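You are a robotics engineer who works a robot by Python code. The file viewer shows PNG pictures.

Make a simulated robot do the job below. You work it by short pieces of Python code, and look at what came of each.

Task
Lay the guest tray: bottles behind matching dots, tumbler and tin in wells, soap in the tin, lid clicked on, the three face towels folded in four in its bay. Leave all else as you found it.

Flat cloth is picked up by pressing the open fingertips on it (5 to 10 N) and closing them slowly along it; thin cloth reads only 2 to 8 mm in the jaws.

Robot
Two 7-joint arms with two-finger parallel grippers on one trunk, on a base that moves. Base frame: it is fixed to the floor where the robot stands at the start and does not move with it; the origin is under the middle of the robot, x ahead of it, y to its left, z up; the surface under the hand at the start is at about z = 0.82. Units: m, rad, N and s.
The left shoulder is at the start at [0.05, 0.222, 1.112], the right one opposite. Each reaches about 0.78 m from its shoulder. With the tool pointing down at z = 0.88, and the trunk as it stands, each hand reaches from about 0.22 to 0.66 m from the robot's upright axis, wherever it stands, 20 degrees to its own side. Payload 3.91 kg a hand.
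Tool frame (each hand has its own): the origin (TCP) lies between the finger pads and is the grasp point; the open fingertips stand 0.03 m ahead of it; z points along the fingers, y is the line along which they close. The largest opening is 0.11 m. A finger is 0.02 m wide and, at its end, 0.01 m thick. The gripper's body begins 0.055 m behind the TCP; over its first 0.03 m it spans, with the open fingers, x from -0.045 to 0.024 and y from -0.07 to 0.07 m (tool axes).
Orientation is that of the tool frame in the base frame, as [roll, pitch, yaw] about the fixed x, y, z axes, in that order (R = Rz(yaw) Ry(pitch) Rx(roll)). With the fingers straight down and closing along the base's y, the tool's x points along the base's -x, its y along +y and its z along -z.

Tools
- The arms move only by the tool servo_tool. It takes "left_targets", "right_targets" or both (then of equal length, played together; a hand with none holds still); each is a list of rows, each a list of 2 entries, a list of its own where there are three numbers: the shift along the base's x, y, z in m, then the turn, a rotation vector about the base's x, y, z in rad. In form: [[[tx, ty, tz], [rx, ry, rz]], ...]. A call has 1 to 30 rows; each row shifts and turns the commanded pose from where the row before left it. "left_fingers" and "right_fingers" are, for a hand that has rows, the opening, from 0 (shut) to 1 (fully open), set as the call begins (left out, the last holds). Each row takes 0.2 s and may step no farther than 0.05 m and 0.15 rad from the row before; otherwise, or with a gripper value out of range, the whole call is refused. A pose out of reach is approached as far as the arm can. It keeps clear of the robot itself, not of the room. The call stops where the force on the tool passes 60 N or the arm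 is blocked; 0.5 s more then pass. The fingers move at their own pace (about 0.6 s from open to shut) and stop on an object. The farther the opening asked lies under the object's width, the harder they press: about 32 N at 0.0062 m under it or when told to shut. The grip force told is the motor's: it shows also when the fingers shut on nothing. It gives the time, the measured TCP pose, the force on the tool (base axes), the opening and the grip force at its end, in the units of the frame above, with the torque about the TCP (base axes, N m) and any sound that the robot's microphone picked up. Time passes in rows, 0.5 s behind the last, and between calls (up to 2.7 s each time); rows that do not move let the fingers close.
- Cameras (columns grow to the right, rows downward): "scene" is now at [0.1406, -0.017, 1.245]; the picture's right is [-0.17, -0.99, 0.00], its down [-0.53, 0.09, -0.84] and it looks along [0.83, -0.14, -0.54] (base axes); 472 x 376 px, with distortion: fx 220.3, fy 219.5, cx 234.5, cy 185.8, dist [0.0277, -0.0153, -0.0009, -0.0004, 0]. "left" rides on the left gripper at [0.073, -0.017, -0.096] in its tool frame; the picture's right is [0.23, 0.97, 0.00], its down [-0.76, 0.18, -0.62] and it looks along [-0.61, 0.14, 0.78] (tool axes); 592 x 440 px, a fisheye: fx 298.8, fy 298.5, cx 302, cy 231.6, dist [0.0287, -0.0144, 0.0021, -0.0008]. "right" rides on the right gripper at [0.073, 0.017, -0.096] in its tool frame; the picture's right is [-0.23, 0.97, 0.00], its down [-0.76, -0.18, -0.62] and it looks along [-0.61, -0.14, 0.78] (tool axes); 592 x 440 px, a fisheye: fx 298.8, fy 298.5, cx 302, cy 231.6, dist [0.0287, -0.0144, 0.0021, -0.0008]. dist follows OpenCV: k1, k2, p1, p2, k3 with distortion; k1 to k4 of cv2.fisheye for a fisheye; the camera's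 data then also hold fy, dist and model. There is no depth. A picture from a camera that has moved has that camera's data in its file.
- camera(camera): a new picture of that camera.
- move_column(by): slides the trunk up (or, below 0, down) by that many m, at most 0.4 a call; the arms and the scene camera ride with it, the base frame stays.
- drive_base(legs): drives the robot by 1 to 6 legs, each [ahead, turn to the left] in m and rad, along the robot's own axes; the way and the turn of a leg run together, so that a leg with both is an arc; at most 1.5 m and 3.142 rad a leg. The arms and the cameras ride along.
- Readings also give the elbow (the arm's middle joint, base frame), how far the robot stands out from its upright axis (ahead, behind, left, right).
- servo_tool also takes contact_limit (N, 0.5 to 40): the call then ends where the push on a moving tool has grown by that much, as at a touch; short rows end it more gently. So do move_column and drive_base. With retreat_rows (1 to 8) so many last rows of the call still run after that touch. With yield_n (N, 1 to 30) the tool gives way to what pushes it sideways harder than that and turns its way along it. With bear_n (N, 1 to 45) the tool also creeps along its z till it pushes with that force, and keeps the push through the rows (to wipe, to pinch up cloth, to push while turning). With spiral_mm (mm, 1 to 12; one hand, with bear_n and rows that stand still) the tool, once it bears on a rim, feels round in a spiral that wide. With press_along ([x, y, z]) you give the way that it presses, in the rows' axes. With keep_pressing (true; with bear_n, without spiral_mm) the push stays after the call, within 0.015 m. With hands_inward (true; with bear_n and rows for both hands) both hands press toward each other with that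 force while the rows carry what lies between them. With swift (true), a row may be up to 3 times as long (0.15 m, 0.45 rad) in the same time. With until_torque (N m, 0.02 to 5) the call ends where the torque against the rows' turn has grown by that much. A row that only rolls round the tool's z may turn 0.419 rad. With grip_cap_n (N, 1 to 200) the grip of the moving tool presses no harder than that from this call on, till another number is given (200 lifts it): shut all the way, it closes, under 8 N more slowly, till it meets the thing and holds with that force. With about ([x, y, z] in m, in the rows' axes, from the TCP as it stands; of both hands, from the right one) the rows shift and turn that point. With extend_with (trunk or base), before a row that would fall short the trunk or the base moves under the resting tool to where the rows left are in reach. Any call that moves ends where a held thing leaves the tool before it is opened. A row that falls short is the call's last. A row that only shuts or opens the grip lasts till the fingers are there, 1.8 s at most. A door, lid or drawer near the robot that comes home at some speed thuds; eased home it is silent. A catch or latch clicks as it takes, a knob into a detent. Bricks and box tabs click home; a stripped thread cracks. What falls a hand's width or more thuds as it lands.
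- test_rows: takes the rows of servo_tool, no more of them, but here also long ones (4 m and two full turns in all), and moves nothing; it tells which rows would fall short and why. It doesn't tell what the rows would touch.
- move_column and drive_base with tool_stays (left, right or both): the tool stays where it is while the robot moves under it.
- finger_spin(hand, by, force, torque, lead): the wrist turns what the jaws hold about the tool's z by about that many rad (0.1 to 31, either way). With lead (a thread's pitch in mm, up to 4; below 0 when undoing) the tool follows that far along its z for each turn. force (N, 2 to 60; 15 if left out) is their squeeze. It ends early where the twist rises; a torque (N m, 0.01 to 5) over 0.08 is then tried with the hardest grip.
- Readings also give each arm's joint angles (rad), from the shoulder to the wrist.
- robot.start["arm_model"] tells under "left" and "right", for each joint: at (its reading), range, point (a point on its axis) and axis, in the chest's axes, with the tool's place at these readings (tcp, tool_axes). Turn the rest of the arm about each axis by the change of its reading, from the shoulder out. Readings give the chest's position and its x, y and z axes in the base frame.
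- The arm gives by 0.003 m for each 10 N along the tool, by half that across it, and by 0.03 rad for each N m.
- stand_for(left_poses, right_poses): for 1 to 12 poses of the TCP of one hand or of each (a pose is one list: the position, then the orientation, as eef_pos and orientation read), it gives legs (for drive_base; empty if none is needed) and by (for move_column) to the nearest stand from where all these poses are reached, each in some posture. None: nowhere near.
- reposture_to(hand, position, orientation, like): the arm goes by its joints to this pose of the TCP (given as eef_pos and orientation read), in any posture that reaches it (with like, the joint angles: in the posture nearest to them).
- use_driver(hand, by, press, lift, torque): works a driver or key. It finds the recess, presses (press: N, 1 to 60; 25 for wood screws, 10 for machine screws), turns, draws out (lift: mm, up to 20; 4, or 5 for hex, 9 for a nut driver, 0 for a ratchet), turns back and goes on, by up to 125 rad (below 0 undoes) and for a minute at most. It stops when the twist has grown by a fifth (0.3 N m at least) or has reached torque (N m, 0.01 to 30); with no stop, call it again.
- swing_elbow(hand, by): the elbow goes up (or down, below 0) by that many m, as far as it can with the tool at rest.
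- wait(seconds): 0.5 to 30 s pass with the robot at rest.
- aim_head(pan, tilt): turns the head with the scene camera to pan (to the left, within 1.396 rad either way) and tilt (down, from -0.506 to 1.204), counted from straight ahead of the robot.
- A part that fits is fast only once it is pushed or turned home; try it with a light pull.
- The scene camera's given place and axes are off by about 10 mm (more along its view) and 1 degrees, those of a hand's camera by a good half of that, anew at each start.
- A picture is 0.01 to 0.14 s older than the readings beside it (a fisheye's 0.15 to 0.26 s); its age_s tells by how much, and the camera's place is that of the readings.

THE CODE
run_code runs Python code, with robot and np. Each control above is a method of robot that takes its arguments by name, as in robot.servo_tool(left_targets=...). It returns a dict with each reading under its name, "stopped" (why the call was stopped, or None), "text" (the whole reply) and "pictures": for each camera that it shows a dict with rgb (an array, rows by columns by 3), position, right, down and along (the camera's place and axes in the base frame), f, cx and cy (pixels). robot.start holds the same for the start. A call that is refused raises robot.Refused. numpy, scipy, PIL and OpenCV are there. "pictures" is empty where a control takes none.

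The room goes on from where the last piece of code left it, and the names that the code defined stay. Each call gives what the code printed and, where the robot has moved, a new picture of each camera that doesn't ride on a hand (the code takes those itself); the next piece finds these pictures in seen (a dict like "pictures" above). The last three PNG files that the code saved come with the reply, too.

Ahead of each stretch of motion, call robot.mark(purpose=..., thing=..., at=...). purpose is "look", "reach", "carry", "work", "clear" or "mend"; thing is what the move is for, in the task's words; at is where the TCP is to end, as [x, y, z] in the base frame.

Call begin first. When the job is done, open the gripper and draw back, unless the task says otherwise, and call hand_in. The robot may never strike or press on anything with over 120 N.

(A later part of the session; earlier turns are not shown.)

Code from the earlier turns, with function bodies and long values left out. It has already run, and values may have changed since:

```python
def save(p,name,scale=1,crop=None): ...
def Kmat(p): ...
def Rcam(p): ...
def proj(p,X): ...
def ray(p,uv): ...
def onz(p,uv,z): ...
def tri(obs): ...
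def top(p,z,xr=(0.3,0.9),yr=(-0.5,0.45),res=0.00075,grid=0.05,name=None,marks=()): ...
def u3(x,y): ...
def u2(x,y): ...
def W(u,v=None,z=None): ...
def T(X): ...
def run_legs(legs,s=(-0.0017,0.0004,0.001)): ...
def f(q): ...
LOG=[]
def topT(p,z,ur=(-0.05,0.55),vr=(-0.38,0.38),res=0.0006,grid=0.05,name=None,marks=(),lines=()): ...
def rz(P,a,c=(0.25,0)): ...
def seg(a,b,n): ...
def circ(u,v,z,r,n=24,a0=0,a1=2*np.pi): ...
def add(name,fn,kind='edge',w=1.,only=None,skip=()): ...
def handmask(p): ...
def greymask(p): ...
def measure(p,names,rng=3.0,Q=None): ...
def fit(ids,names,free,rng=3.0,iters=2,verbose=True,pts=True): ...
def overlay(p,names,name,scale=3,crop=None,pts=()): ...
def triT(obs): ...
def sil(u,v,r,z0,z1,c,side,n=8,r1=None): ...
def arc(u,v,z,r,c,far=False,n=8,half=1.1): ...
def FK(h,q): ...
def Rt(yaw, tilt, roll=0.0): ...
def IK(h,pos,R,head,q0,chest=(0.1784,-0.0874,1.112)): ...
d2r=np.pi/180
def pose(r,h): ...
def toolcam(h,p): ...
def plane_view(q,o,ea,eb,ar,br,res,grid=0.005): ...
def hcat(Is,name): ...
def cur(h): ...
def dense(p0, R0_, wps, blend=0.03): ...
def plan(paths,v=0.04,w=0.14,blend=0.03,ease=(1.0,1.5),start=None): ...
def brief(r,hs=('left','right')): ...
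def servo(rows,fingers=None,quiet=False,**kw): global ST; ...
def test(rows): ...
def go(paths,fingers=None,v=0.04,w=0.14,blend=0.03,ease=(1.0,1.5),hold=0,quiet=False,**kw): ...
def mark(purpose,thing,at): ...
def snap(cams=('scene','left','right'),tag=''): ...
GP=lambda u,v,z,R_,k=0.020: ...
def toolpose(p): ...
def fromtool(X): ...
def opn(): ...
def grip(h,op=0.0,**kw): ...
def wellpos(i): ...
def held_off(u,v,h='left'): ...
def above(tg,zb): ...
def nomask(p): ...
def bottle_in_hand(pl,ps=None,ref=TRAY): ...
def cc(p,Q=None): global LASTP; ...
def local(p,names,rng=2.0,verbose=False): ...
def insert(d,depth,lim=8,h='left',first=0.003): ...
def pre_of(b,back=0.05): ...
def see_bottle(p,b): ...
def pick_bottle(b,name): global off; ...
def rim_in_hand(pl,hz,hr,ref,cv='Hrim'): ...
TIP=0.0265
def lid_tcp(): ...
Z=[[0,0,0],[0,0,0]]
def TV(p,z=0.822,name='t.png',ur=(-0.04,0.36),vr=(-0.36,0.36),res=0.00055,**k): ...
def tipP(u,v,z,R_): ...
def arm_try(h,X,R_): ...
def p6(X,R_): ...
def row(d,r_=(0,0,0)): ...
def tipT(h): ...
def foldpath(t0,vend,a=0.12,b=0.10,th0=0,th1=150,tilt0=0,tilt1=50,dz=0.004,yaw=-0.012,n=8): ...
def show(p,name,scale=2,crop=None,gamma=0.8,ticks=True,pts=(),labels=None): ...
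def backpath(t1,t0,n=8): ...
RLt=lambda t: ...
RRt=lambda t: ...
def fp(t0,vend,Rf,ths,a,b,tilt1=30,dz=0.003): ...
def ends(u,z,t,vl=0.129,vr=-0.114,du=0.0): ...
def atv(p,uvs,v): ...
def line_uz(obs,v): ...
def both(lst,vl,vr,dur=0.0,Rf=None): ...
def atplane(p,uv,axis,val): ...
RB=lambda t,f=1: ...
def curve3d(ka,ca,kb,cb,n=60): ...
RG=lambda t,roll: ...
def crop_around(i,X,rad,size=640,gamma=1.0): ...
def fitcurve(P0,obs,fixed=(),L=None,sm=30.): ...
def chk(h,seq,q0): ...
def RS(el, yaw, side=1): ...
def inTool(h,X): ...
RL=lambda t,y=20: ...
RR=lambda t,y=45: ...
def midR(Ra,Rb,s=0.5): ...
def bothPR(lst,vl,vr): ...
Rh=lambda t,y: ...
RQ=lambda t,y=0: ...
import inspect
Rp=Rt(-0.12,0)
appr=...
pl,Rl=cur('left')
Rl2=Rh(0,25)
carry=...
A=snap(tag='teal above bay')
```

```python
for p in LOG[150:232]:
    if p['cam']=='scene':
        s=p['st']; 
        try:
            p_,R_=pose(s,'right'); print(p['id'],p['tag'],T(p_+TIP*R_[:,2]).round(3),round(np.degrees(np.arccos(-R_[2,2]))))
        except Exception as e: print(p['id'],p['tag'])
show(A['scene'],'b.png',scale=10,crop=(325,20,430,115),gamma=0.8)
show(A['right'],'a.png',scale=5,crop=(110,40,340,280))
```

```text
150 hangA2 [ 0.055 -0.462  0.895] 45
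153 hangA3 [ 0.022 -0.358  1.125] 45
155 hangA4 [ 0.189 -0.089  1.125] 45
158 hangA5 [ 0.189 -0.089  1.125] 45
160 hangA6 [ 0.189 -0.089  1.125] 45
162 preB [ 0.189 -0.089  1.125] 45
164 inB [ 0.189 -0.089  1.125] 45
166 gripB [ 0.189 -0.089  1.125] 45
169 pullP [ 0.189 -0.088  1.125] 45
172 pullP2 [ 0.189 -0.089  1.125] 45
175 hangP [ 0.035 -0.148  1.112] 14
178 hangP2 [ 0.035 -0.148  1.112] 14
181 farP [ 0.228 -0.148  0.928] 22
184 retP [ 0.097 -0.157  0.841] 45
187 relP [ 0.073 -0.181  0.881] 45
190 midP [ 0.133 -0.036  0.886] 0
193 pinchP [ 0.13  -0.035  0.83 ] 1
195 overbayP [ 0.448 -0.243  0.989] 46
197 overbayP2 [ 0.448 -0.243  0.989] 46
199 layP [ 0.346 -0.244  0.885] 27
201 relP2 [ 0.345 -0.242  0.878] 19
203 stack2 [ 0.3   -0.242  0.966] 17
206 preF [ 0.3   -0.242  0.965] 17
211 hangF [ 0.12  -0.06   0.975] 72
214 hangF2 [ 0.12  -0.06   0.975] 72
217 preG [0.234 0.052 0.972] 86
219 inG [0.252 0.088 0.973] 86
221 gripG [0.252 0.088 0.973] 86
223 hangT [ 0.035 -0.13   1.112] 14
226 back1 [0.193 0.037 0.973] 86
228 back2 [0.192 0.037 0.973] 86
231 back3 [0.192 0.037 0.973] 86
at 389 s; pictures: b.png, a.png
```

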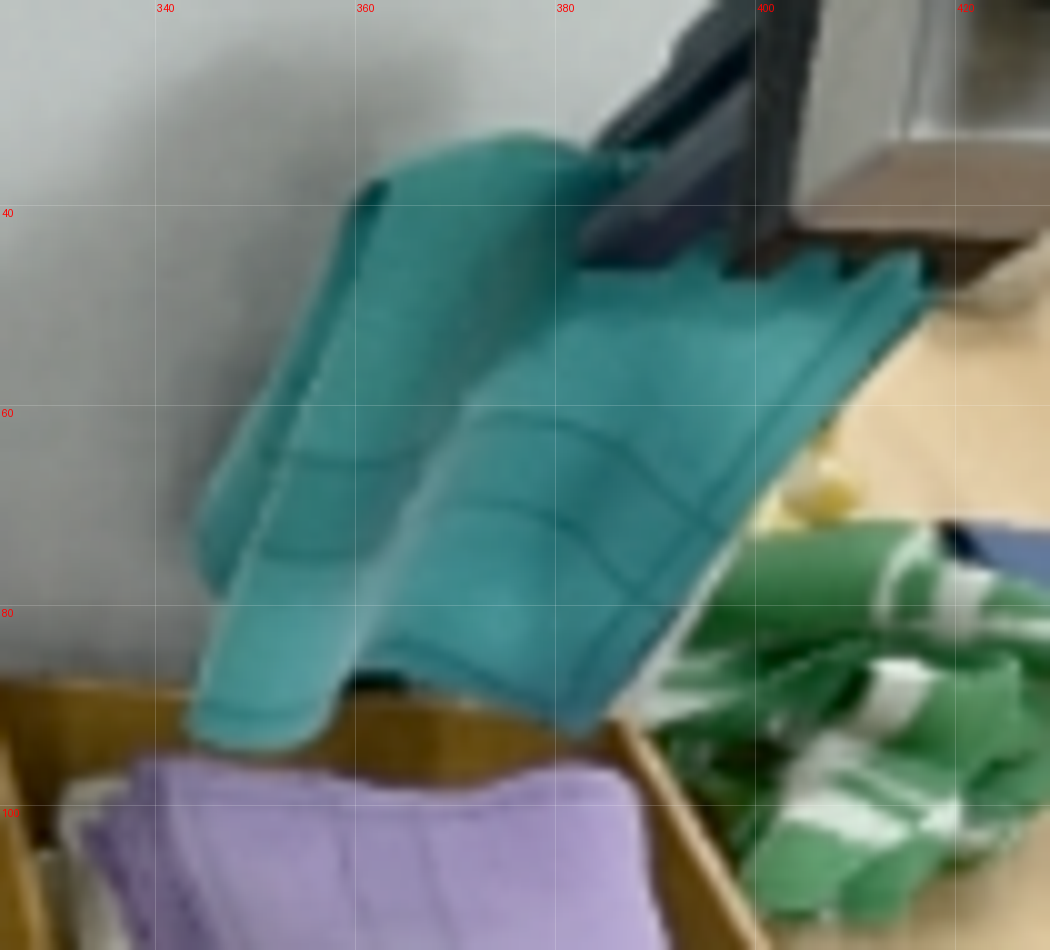

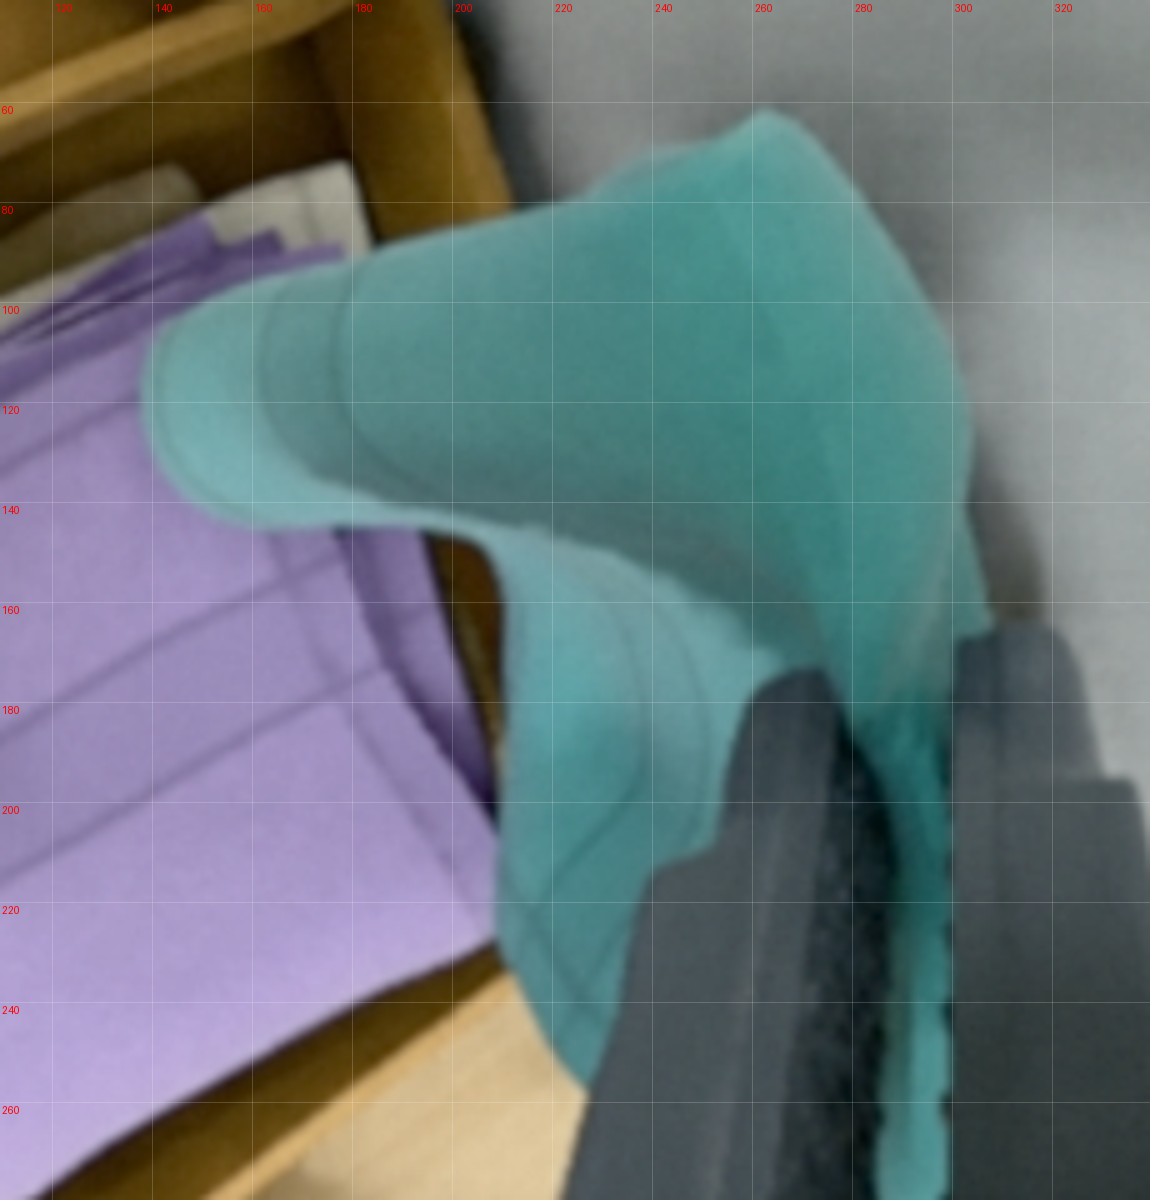

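```python
print('near hem corner',triT([(263,(382.5,93.3)),(265,(208.5,228))]))
print('tube end'); print(curve3d(263,[(343,92.5),(347,94),(352,94.5),(356,93),(358.5,89),(362,86.5),(368,88),(375,91)],265,[(147,101),(140,108),(138,119),(141,132),(150,141),(162,145),(190,145),(205,147),(210,158),(210,190),(208.5,228)],n=120).round(3))
print('purple top far-left corner',triT([(263,(338,95.5)),(265,(152,107))]))
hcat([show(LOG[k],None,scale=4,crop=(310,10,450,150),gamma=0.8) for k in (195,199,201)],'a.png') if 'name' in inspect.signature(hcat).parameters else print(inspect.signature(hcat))
hcat([show(LOG[k],None,scale=1.3,crop=(100,0,550,330),gamma=0.8) for k in (196,200)],'b.png')
```

```text
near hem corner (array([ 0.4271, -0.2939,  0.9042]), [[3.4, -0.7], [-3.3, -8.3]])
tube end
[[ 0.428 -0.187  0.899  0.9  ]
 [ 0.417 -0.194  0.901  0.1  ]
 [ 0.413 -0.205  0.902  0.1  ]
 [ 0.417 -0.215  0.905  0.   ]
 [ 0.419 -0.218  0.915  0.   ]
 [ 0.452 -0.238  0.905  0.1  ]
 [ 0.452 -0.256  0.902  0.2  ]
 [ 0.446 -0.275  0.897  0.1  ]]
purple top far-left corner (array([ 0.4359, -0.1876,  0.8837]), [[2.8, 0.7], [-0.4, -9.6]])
at 389 s; pictures: a.png, b.png
```

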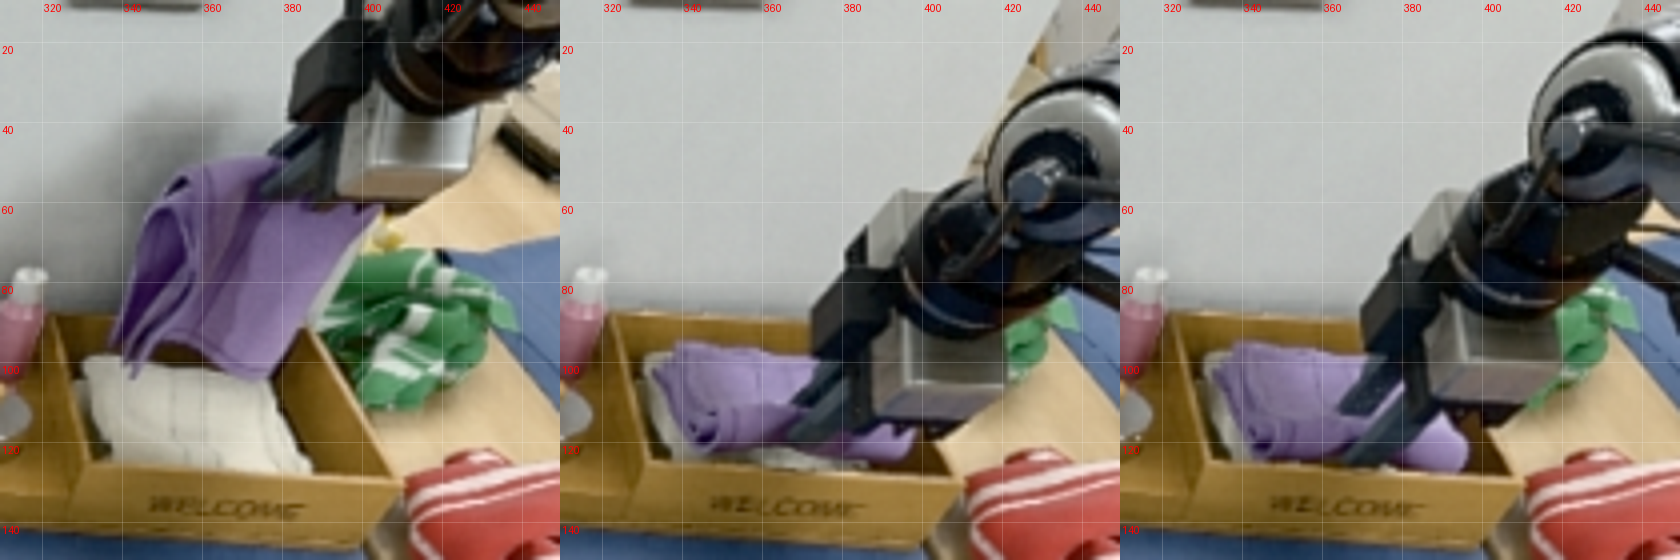

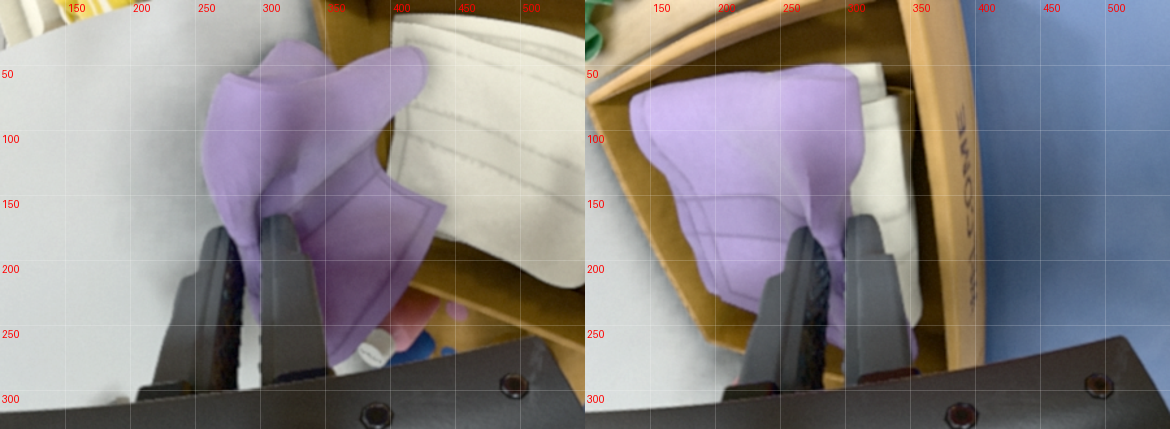

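```python
show(A['scene'],'b.png',scale=13,crop=(325,85,410,135),gamma=1.2)
show(A['right'],'a.png',scale=5,crop=(0,60,230,300),gamma=1.2)
```

```text
at 389 s; pictures: b.png, a.png
```

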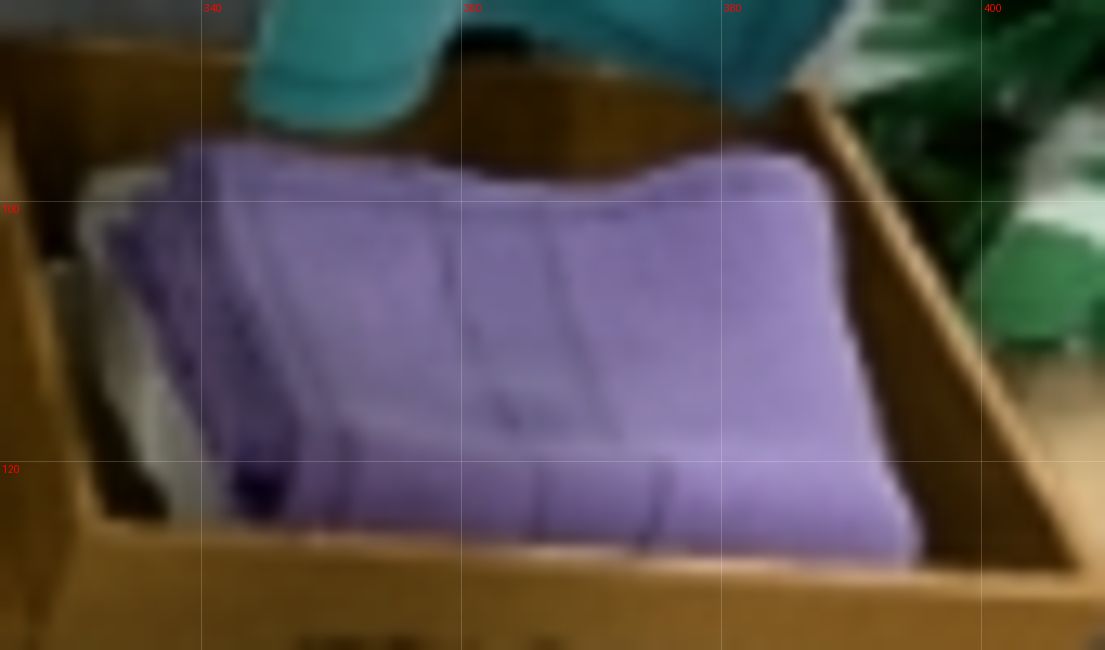

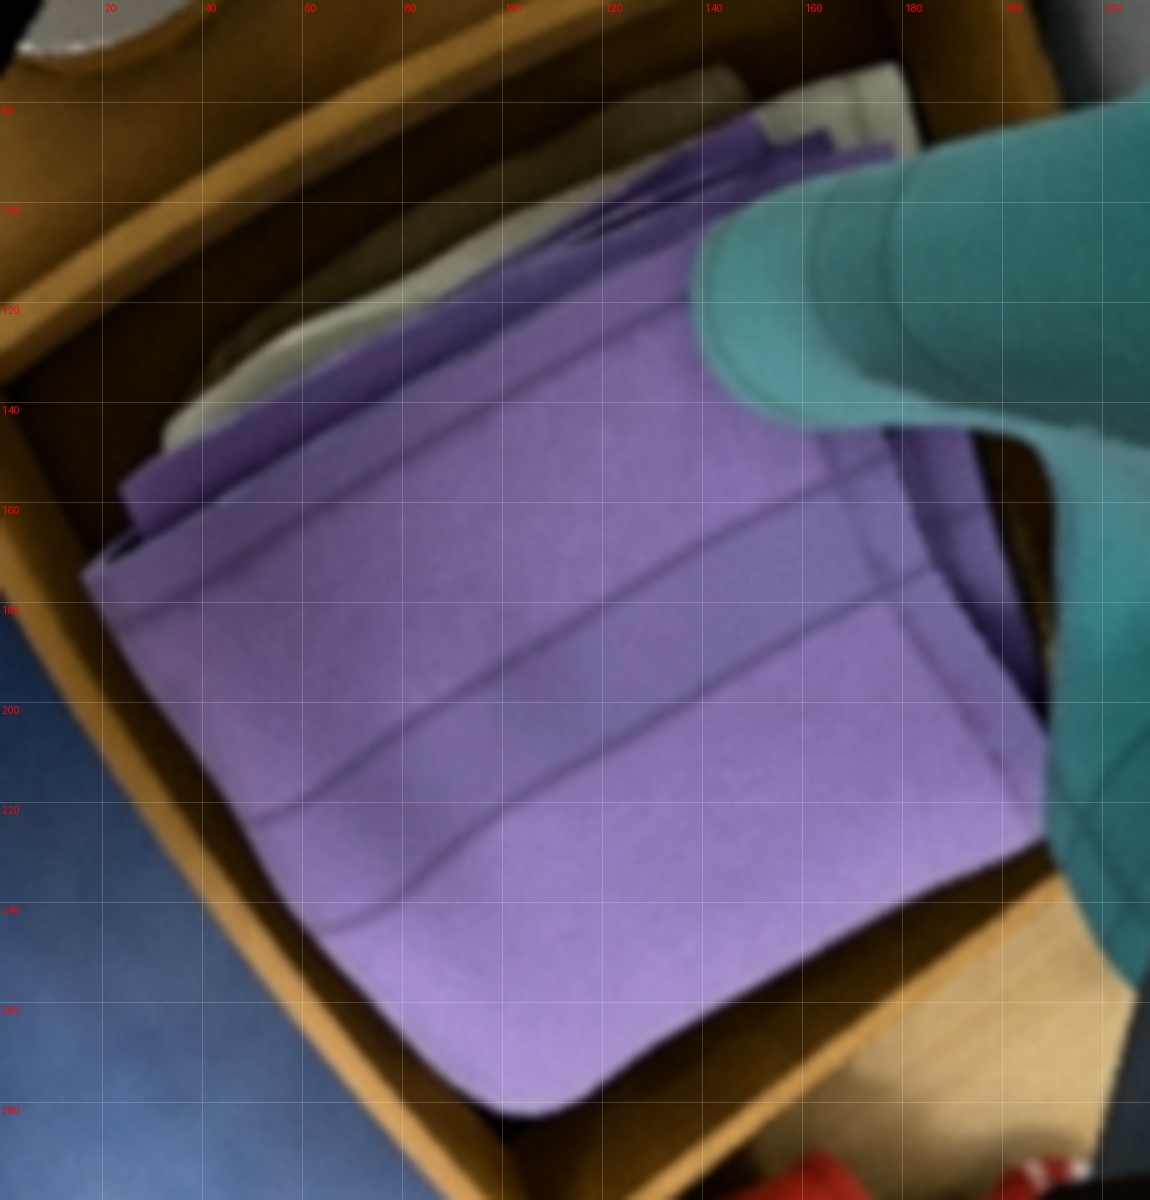

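```python
print('stripe1');print(curve3d(263,[(358.3,100.5),(359.5,107),(362,113),(364,117),(366,120.5)],265,[(178,151),(166,155),(140,168),(100,193),(80,206),(62,220),(49,225)],n=120).round(3))
print('stripe2');print(curve3d(263,[(366,100.7),(367.7,107),(370.5,114),(372.5,118),(375.3,120.5)],265,[(186,174),(177,178),(140,198),(100,222),(80,238),(62,246)],n=120).round(3))
print('left hem line');print(curve3d(263,[(343.5,99),(346,106),(349,113),(351,117)],265,[(138,118),(100,138),(60,161),(40,176),(24,186)],n=120).round(3))
print('left edge');print(curve3d(263,[(341,98),(343,106),(346.5,113),(347.5,117)],265,[(150,102),(136,108),(100,126),(60,148),(40,161),(16,175)],n=120).round(3))
print('far edge');print(curve3d(263,[(366,98.5),(372,98.5),(377,96.5),(382,96),(386,97)],265,[(177,147),(186,172),(196,189),(208,205),(212,220),(208,227)],n=120).round(3))
# bay corner check
print(triT([(263,(332,124.5)),(265,(-2,136))]), triT([(263,(322.5,88)),(265,(190,29))]))
```

```text
stripe1
[[ 0.435 -0.238  0.874  0.   ]
 [ 0.405 -0.235  0.872  0.1  ]
 [ 0.376 -0.234  0.873  0.   ]
 [ 0.353 -0.233  0.876  0.   ]
 [ 0.335 -0.232  0.879  0.   ]]
stripe2
[[ 0.439 -0.262  0.872  0.8  ]
 [ 0.413 -0.261  0.869  0.1  ]
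 [ 0.374 -0.256  0.872  0.   ]
 [ 0.351 -0.253  0.876  0.   ]
 [ 0.323 -0.247  0.888  0.   ]]
left hem line
[[ 0.421 -0.195  0.884  3.7  ]
 [ 0.4   -0.197  0.877  0.   ]
 [ 0.358 -0.194  0.882  0.   ]
 [ 0.338 -0.194  0.884  0.   ]]
left edge
[[ 0.435 -0.19   0.879  0.6  ]
 [ 0.398 -0.189  0.877  0.1  ]
 [ 0.353 -0.186  0.886  0.   ]
 [ 0.335 -0.185  0.886  0.   ]]
far edge
[[ 0.438 -0.257  0.879  0.1  ]
 [ 0.439 -0.274  0.879  0.1  ]
 [ 0.439 -0.284  0.886  0.1  ]
 [ 0.44  -0.296  0.888  0.1  ]
 [ 0.438 -0.307  0.886  0.1  ]]
(array([ 0.3202, -0.1502,  0.8716]), [[0.3, 0.1], [-0.1, -1.1]]) (array([ 0.4893, -0.1471,  0.8772]), [[-0.1, -0.1], [-0.1, 0.5]])
at 389 s; pictures: none, as the robot has not moved
```

```python
lay=[(0.468,1.017,48),(0.469,1.003,50),(0.458,0.996,50),(0.427,0.987,46),(0.395,0.967,40)]
mark('carry','teal face towel',tipP(0.354,-0.243,0.902,RG(22,-90)))
r=go({'right':[(tipP(u,-0.243,z,RG(t,-90)),RG(t,-90)) for u,z,t in lay]},v=0.011,w=0.08,blend=0.012,ease=(2,2))
A=snap(('scene','right'),tag='teal laying')
show(A['right'],'a.png',scale=2.6,crop=(0,0,440,330))
show(A['scene'],'b.png',scale=8,crop=(310,30,450,150),gamma=0.9)
print(tipT('right'))
```

```text
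right T [ 0.3771 -0.2433  0.9874] z [ 0.644 -0.012 -0.765] y [ 0.765 -0.014  0.644] F [-0.4 -0.1 -0.1] tq [ 0.08  0.19 -0.01] open 0.0086 25.6 q [ 1.62  0.87 -1.58  1.3  -1.96  1.03 -0.9 ]
t 392.1 chest z 1.1111 | right joints allow a turn about the tool's z of: [4.014, -2.094]
pics {'scene': 266, 'right': 267}
[ 0.3942 -0.2436  0.9671]
at 392 s; pictures: scene, a.png, b.png
```

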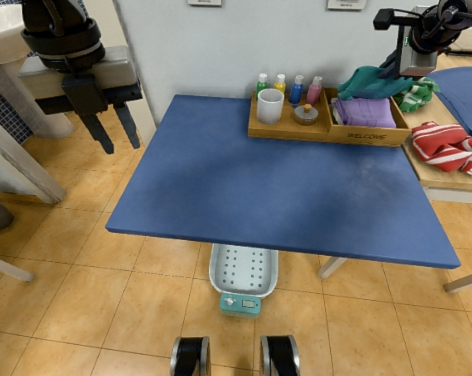

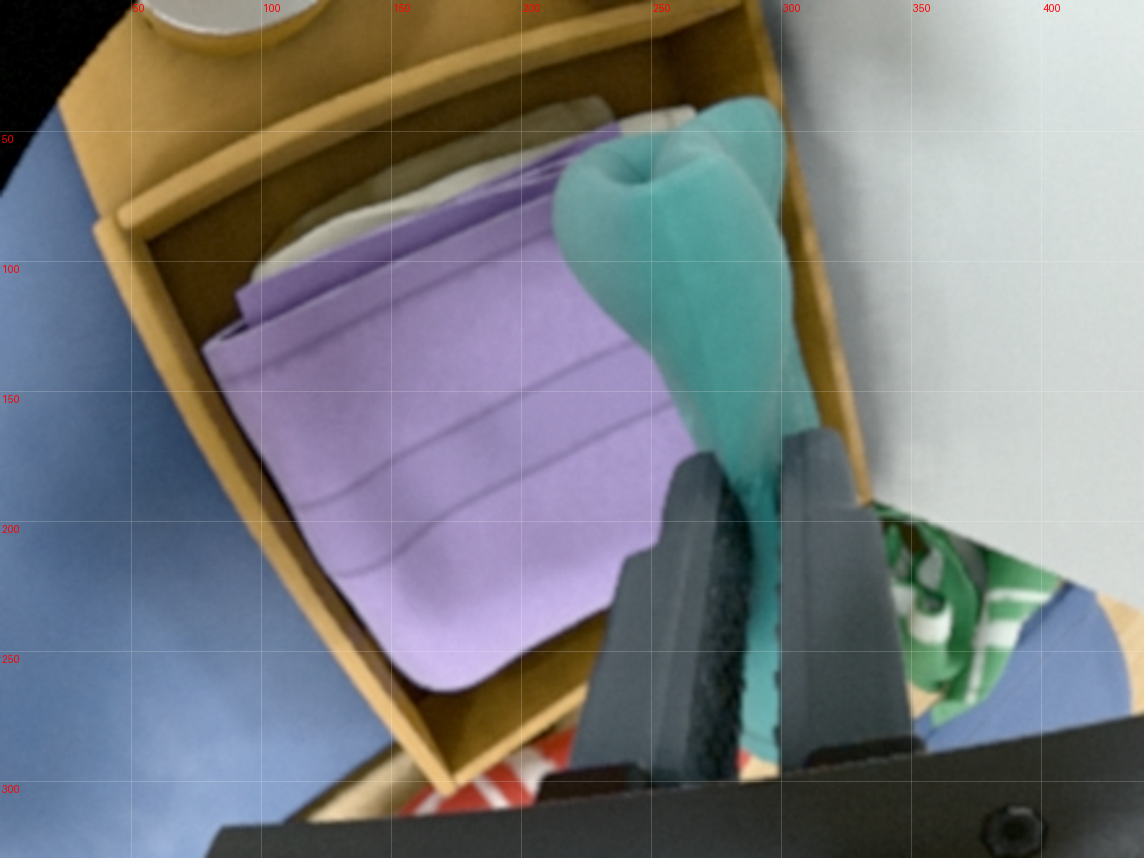

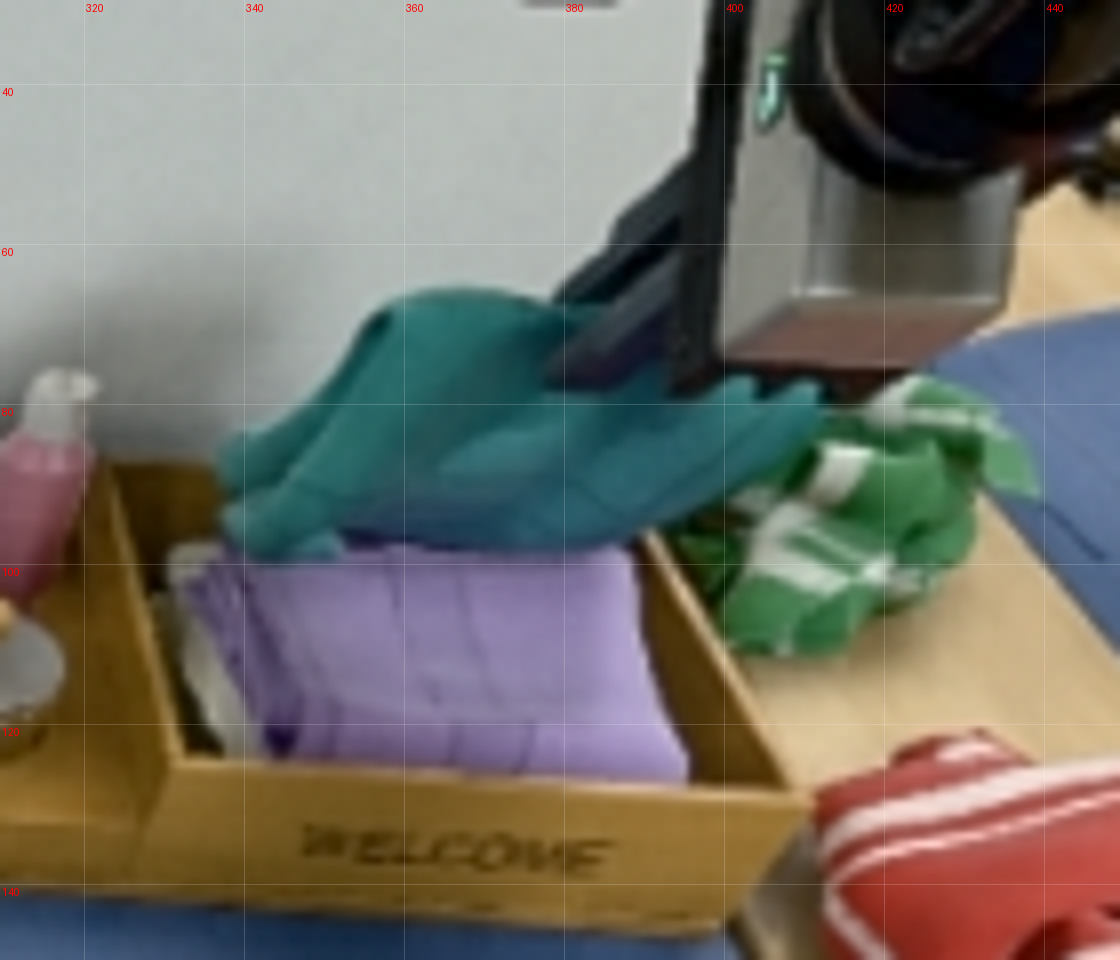

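```python
imgs=[robot.camera(camera='scene')['pictures']['scene']['rgb'].astype(float) for i in range(6)]
P=dict(A['scene']); P['rgb']=np.mean(imgs,0).astype(np.uint8)
show(P,'b.png',scale=14,crop=(325,58,410,112),gamma=0.6,ticks=False)
show(A['right'],'a.png',scale=7,crop=(190,20,340,190),gamma=1.0)
```

```text
at 392 s; pictures: b.png, a.png
```

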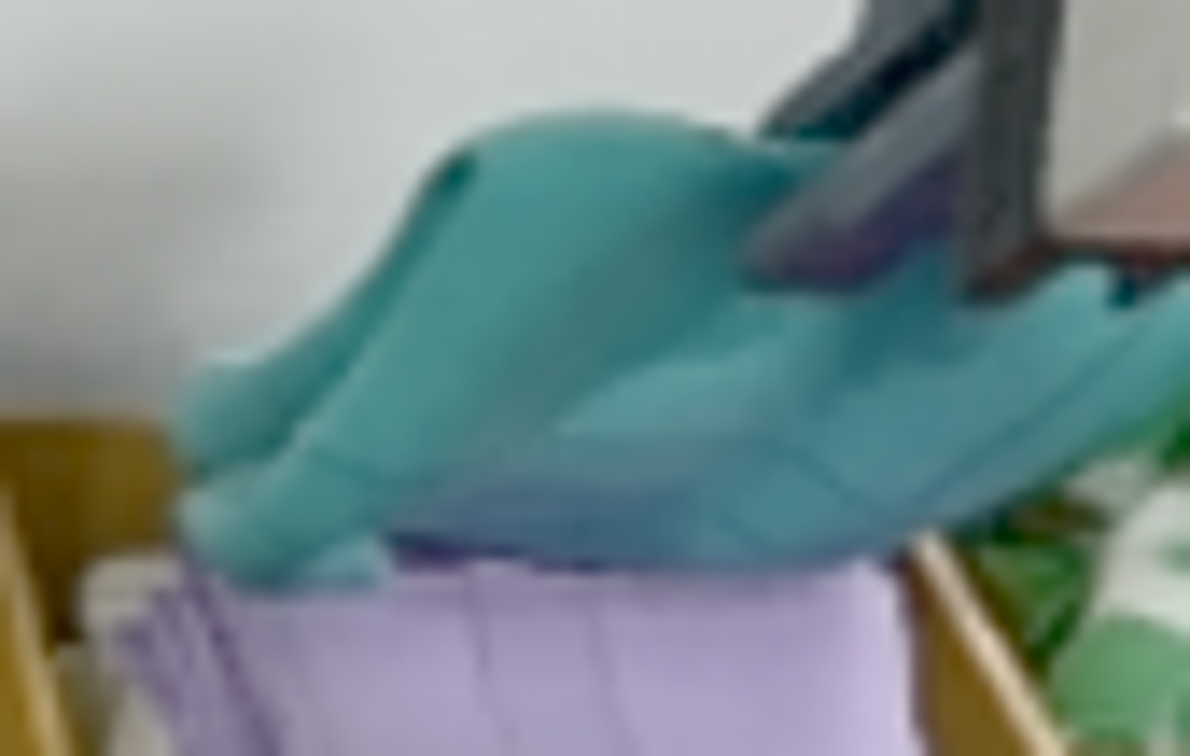

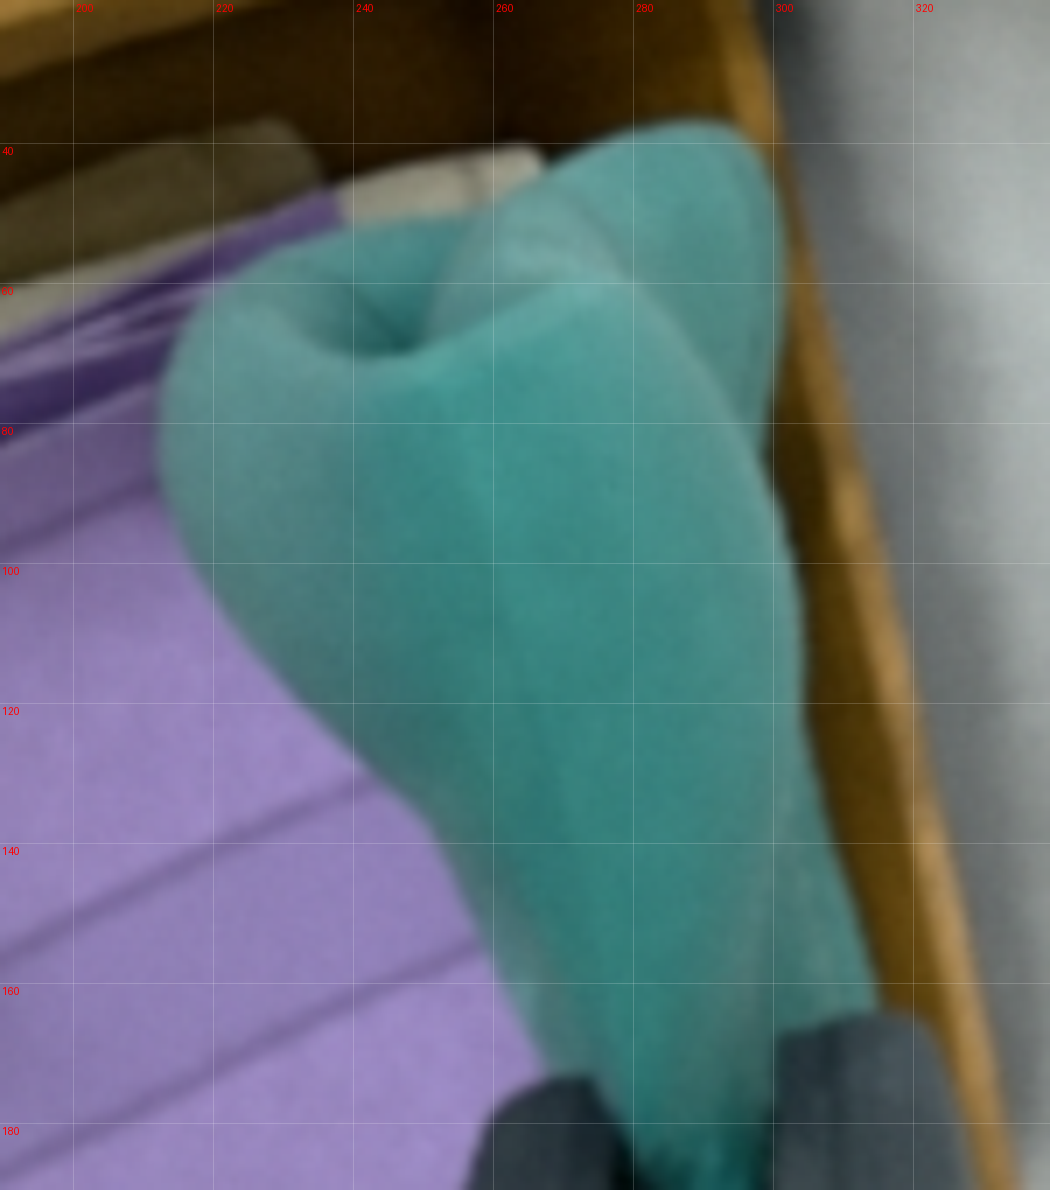

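```python
print(atplane(A['scene'],np.array([(343,99.7),(352,99),(340,97.5)],float),2,0.879).round(3))
print(curve3d(266,[(337.3,94.5),(339,92),(341,99)],267,[(213,90),(212,78),(220,61),(236,52),(258,49),(268,44)],n=100).round(3))
print(curve3d(266,[(337,87),(339,83.5),(338.5,90.5)],267,[(258,49),(268,43),(280,37),(292,37),(300,44),(302,60),(299,80)],n=100).round(3))
print([(p['id'],p['cam'],p['tag']) for p in LOG[199:211]])
ids=[p['id'] for p in LOG[199:206] if p['cam']=='right']
for k,n in zip(ids,'abc'): show(LOG[k],n+'.png',scale=3,crop=(60,0,460,300),gamma=1.1)
```

```text
[[ 0.424 -0.192  0.879]
 [ 0.43  -0.218  0.879]
 [ 0.435 -0.186  0.879]]
[[ 0.451 -0.182  0.878  0.   ]
 [ 0.445 -0.182  0.889  0.   ]
 [ 0.415 -0.183  0.886  0.1  ]]
[[ 0.465 -0.178  0.893  0.   ]
 [ 0.462 -0.179  0.904  0.   ]
 [ 0.449 -0.18   0.891  0.   ]]
[(199, 'scene', 'layP'), (200, 'right', 'layP'), (201, 'scene', 'relP2'), (202, 'right', 'relP2'), (203, 'scene', 'stack2'), (204, 'right', 'stack2'), (205, 'left', 'teal0'), (206, 'scene', 'preF'), (207, 'left', 'preF'), (208, 'left', 'pressF'), (209, 'left', 'pinchF'), (210, 'left', 'pinchF2')]
at 392 s; pictures: a.png, b.png, c.png
```

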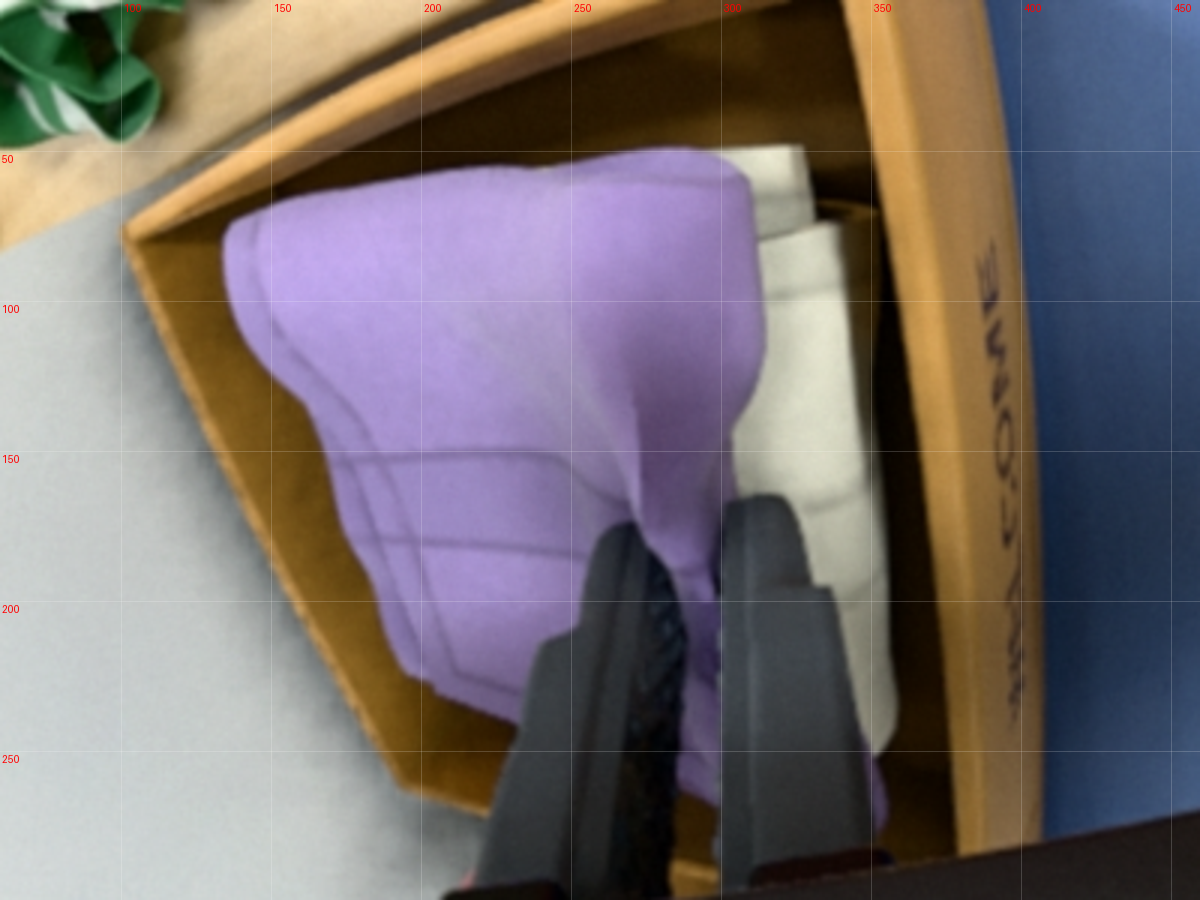

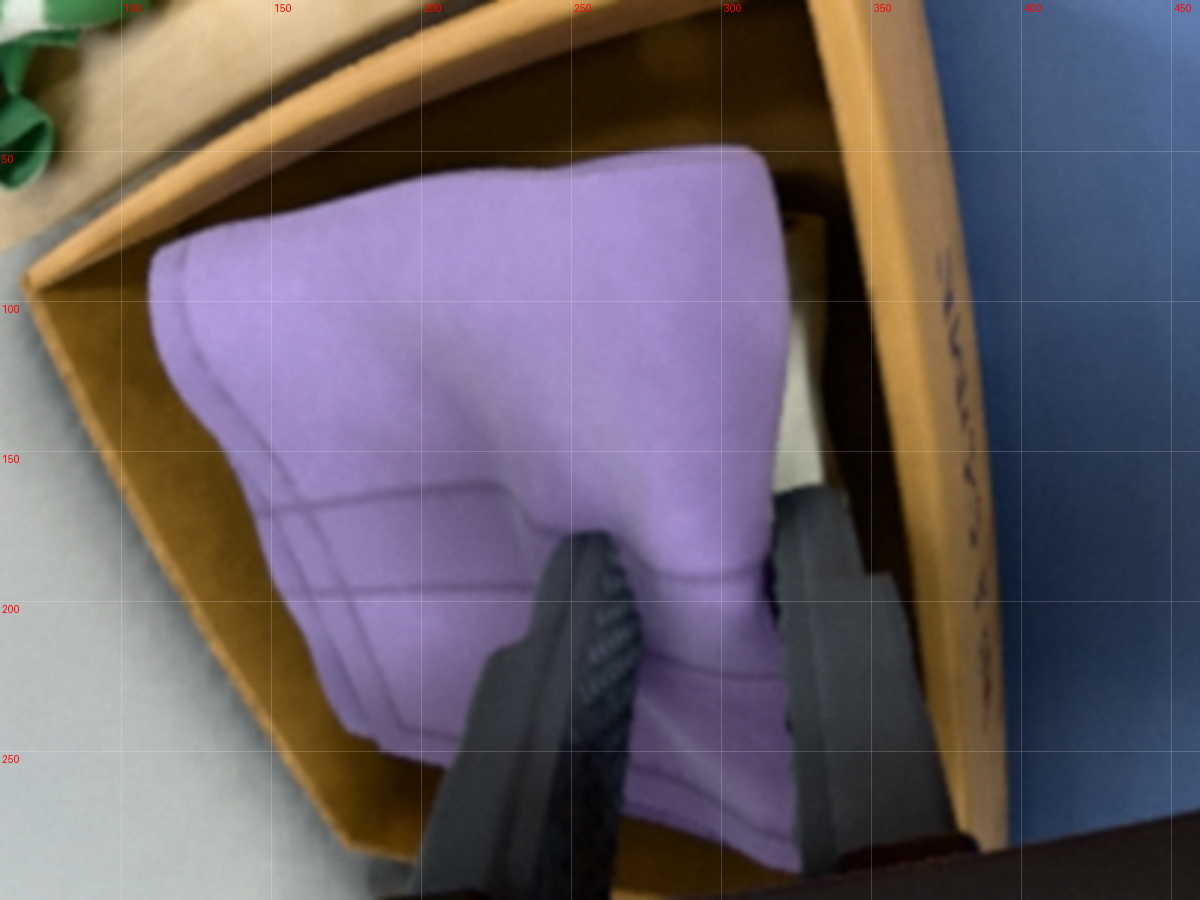

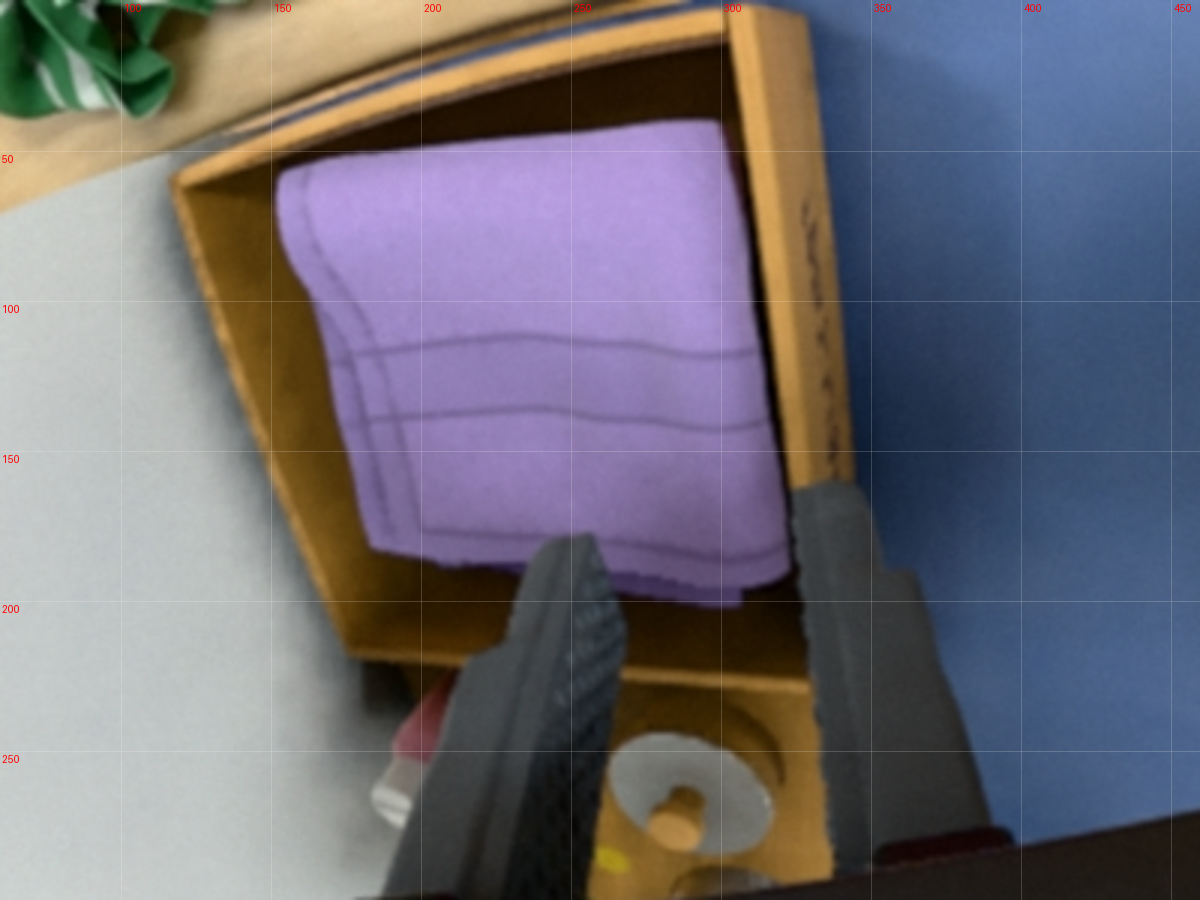

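```python
lay=[(0.368,0.949,36),(0.351,0.925,30),(0.348,0.907,25)]
r=go({'right':[(tipP(u,-0.243,z,RG(t,-90)),RG(t,-90)) for u,z,t in lay]},v=0.011,w=0.08,blend=0.012,ease=(1.5,2))
A=snap(('scene','right'),tag='teal laid')
show(A['right'],'a.png',scale=2.6,crop=(60,0,500,330))
show(A['scene'],'b.png',scale=8,crop=(310,40,450,150),gamma=0.8)
print(tipT('right'))
```

```text
right T [ 0.3374 -0.2425  0.9314] z [ 0.424 -0.007 -0.906] y [ 0.906 -0.008  0.424] F [-1.8 -1.4 -0.1] tq [ 0.24 -0.08 -0.01] open 0.0083 24.8 q [ 1.57  0.87 -1.6   1.3  -1.81  1.18 -0.97]
t 394.6 chest z 1.1111 | right joints allow a turn about the tool's z of: [4.014, -1.92]
pics {'scene': 268, 'right': 269}
[ 0.3487 -0.2427  0.9074]
at 395 s; pictures: scene, a.png, b.png
```

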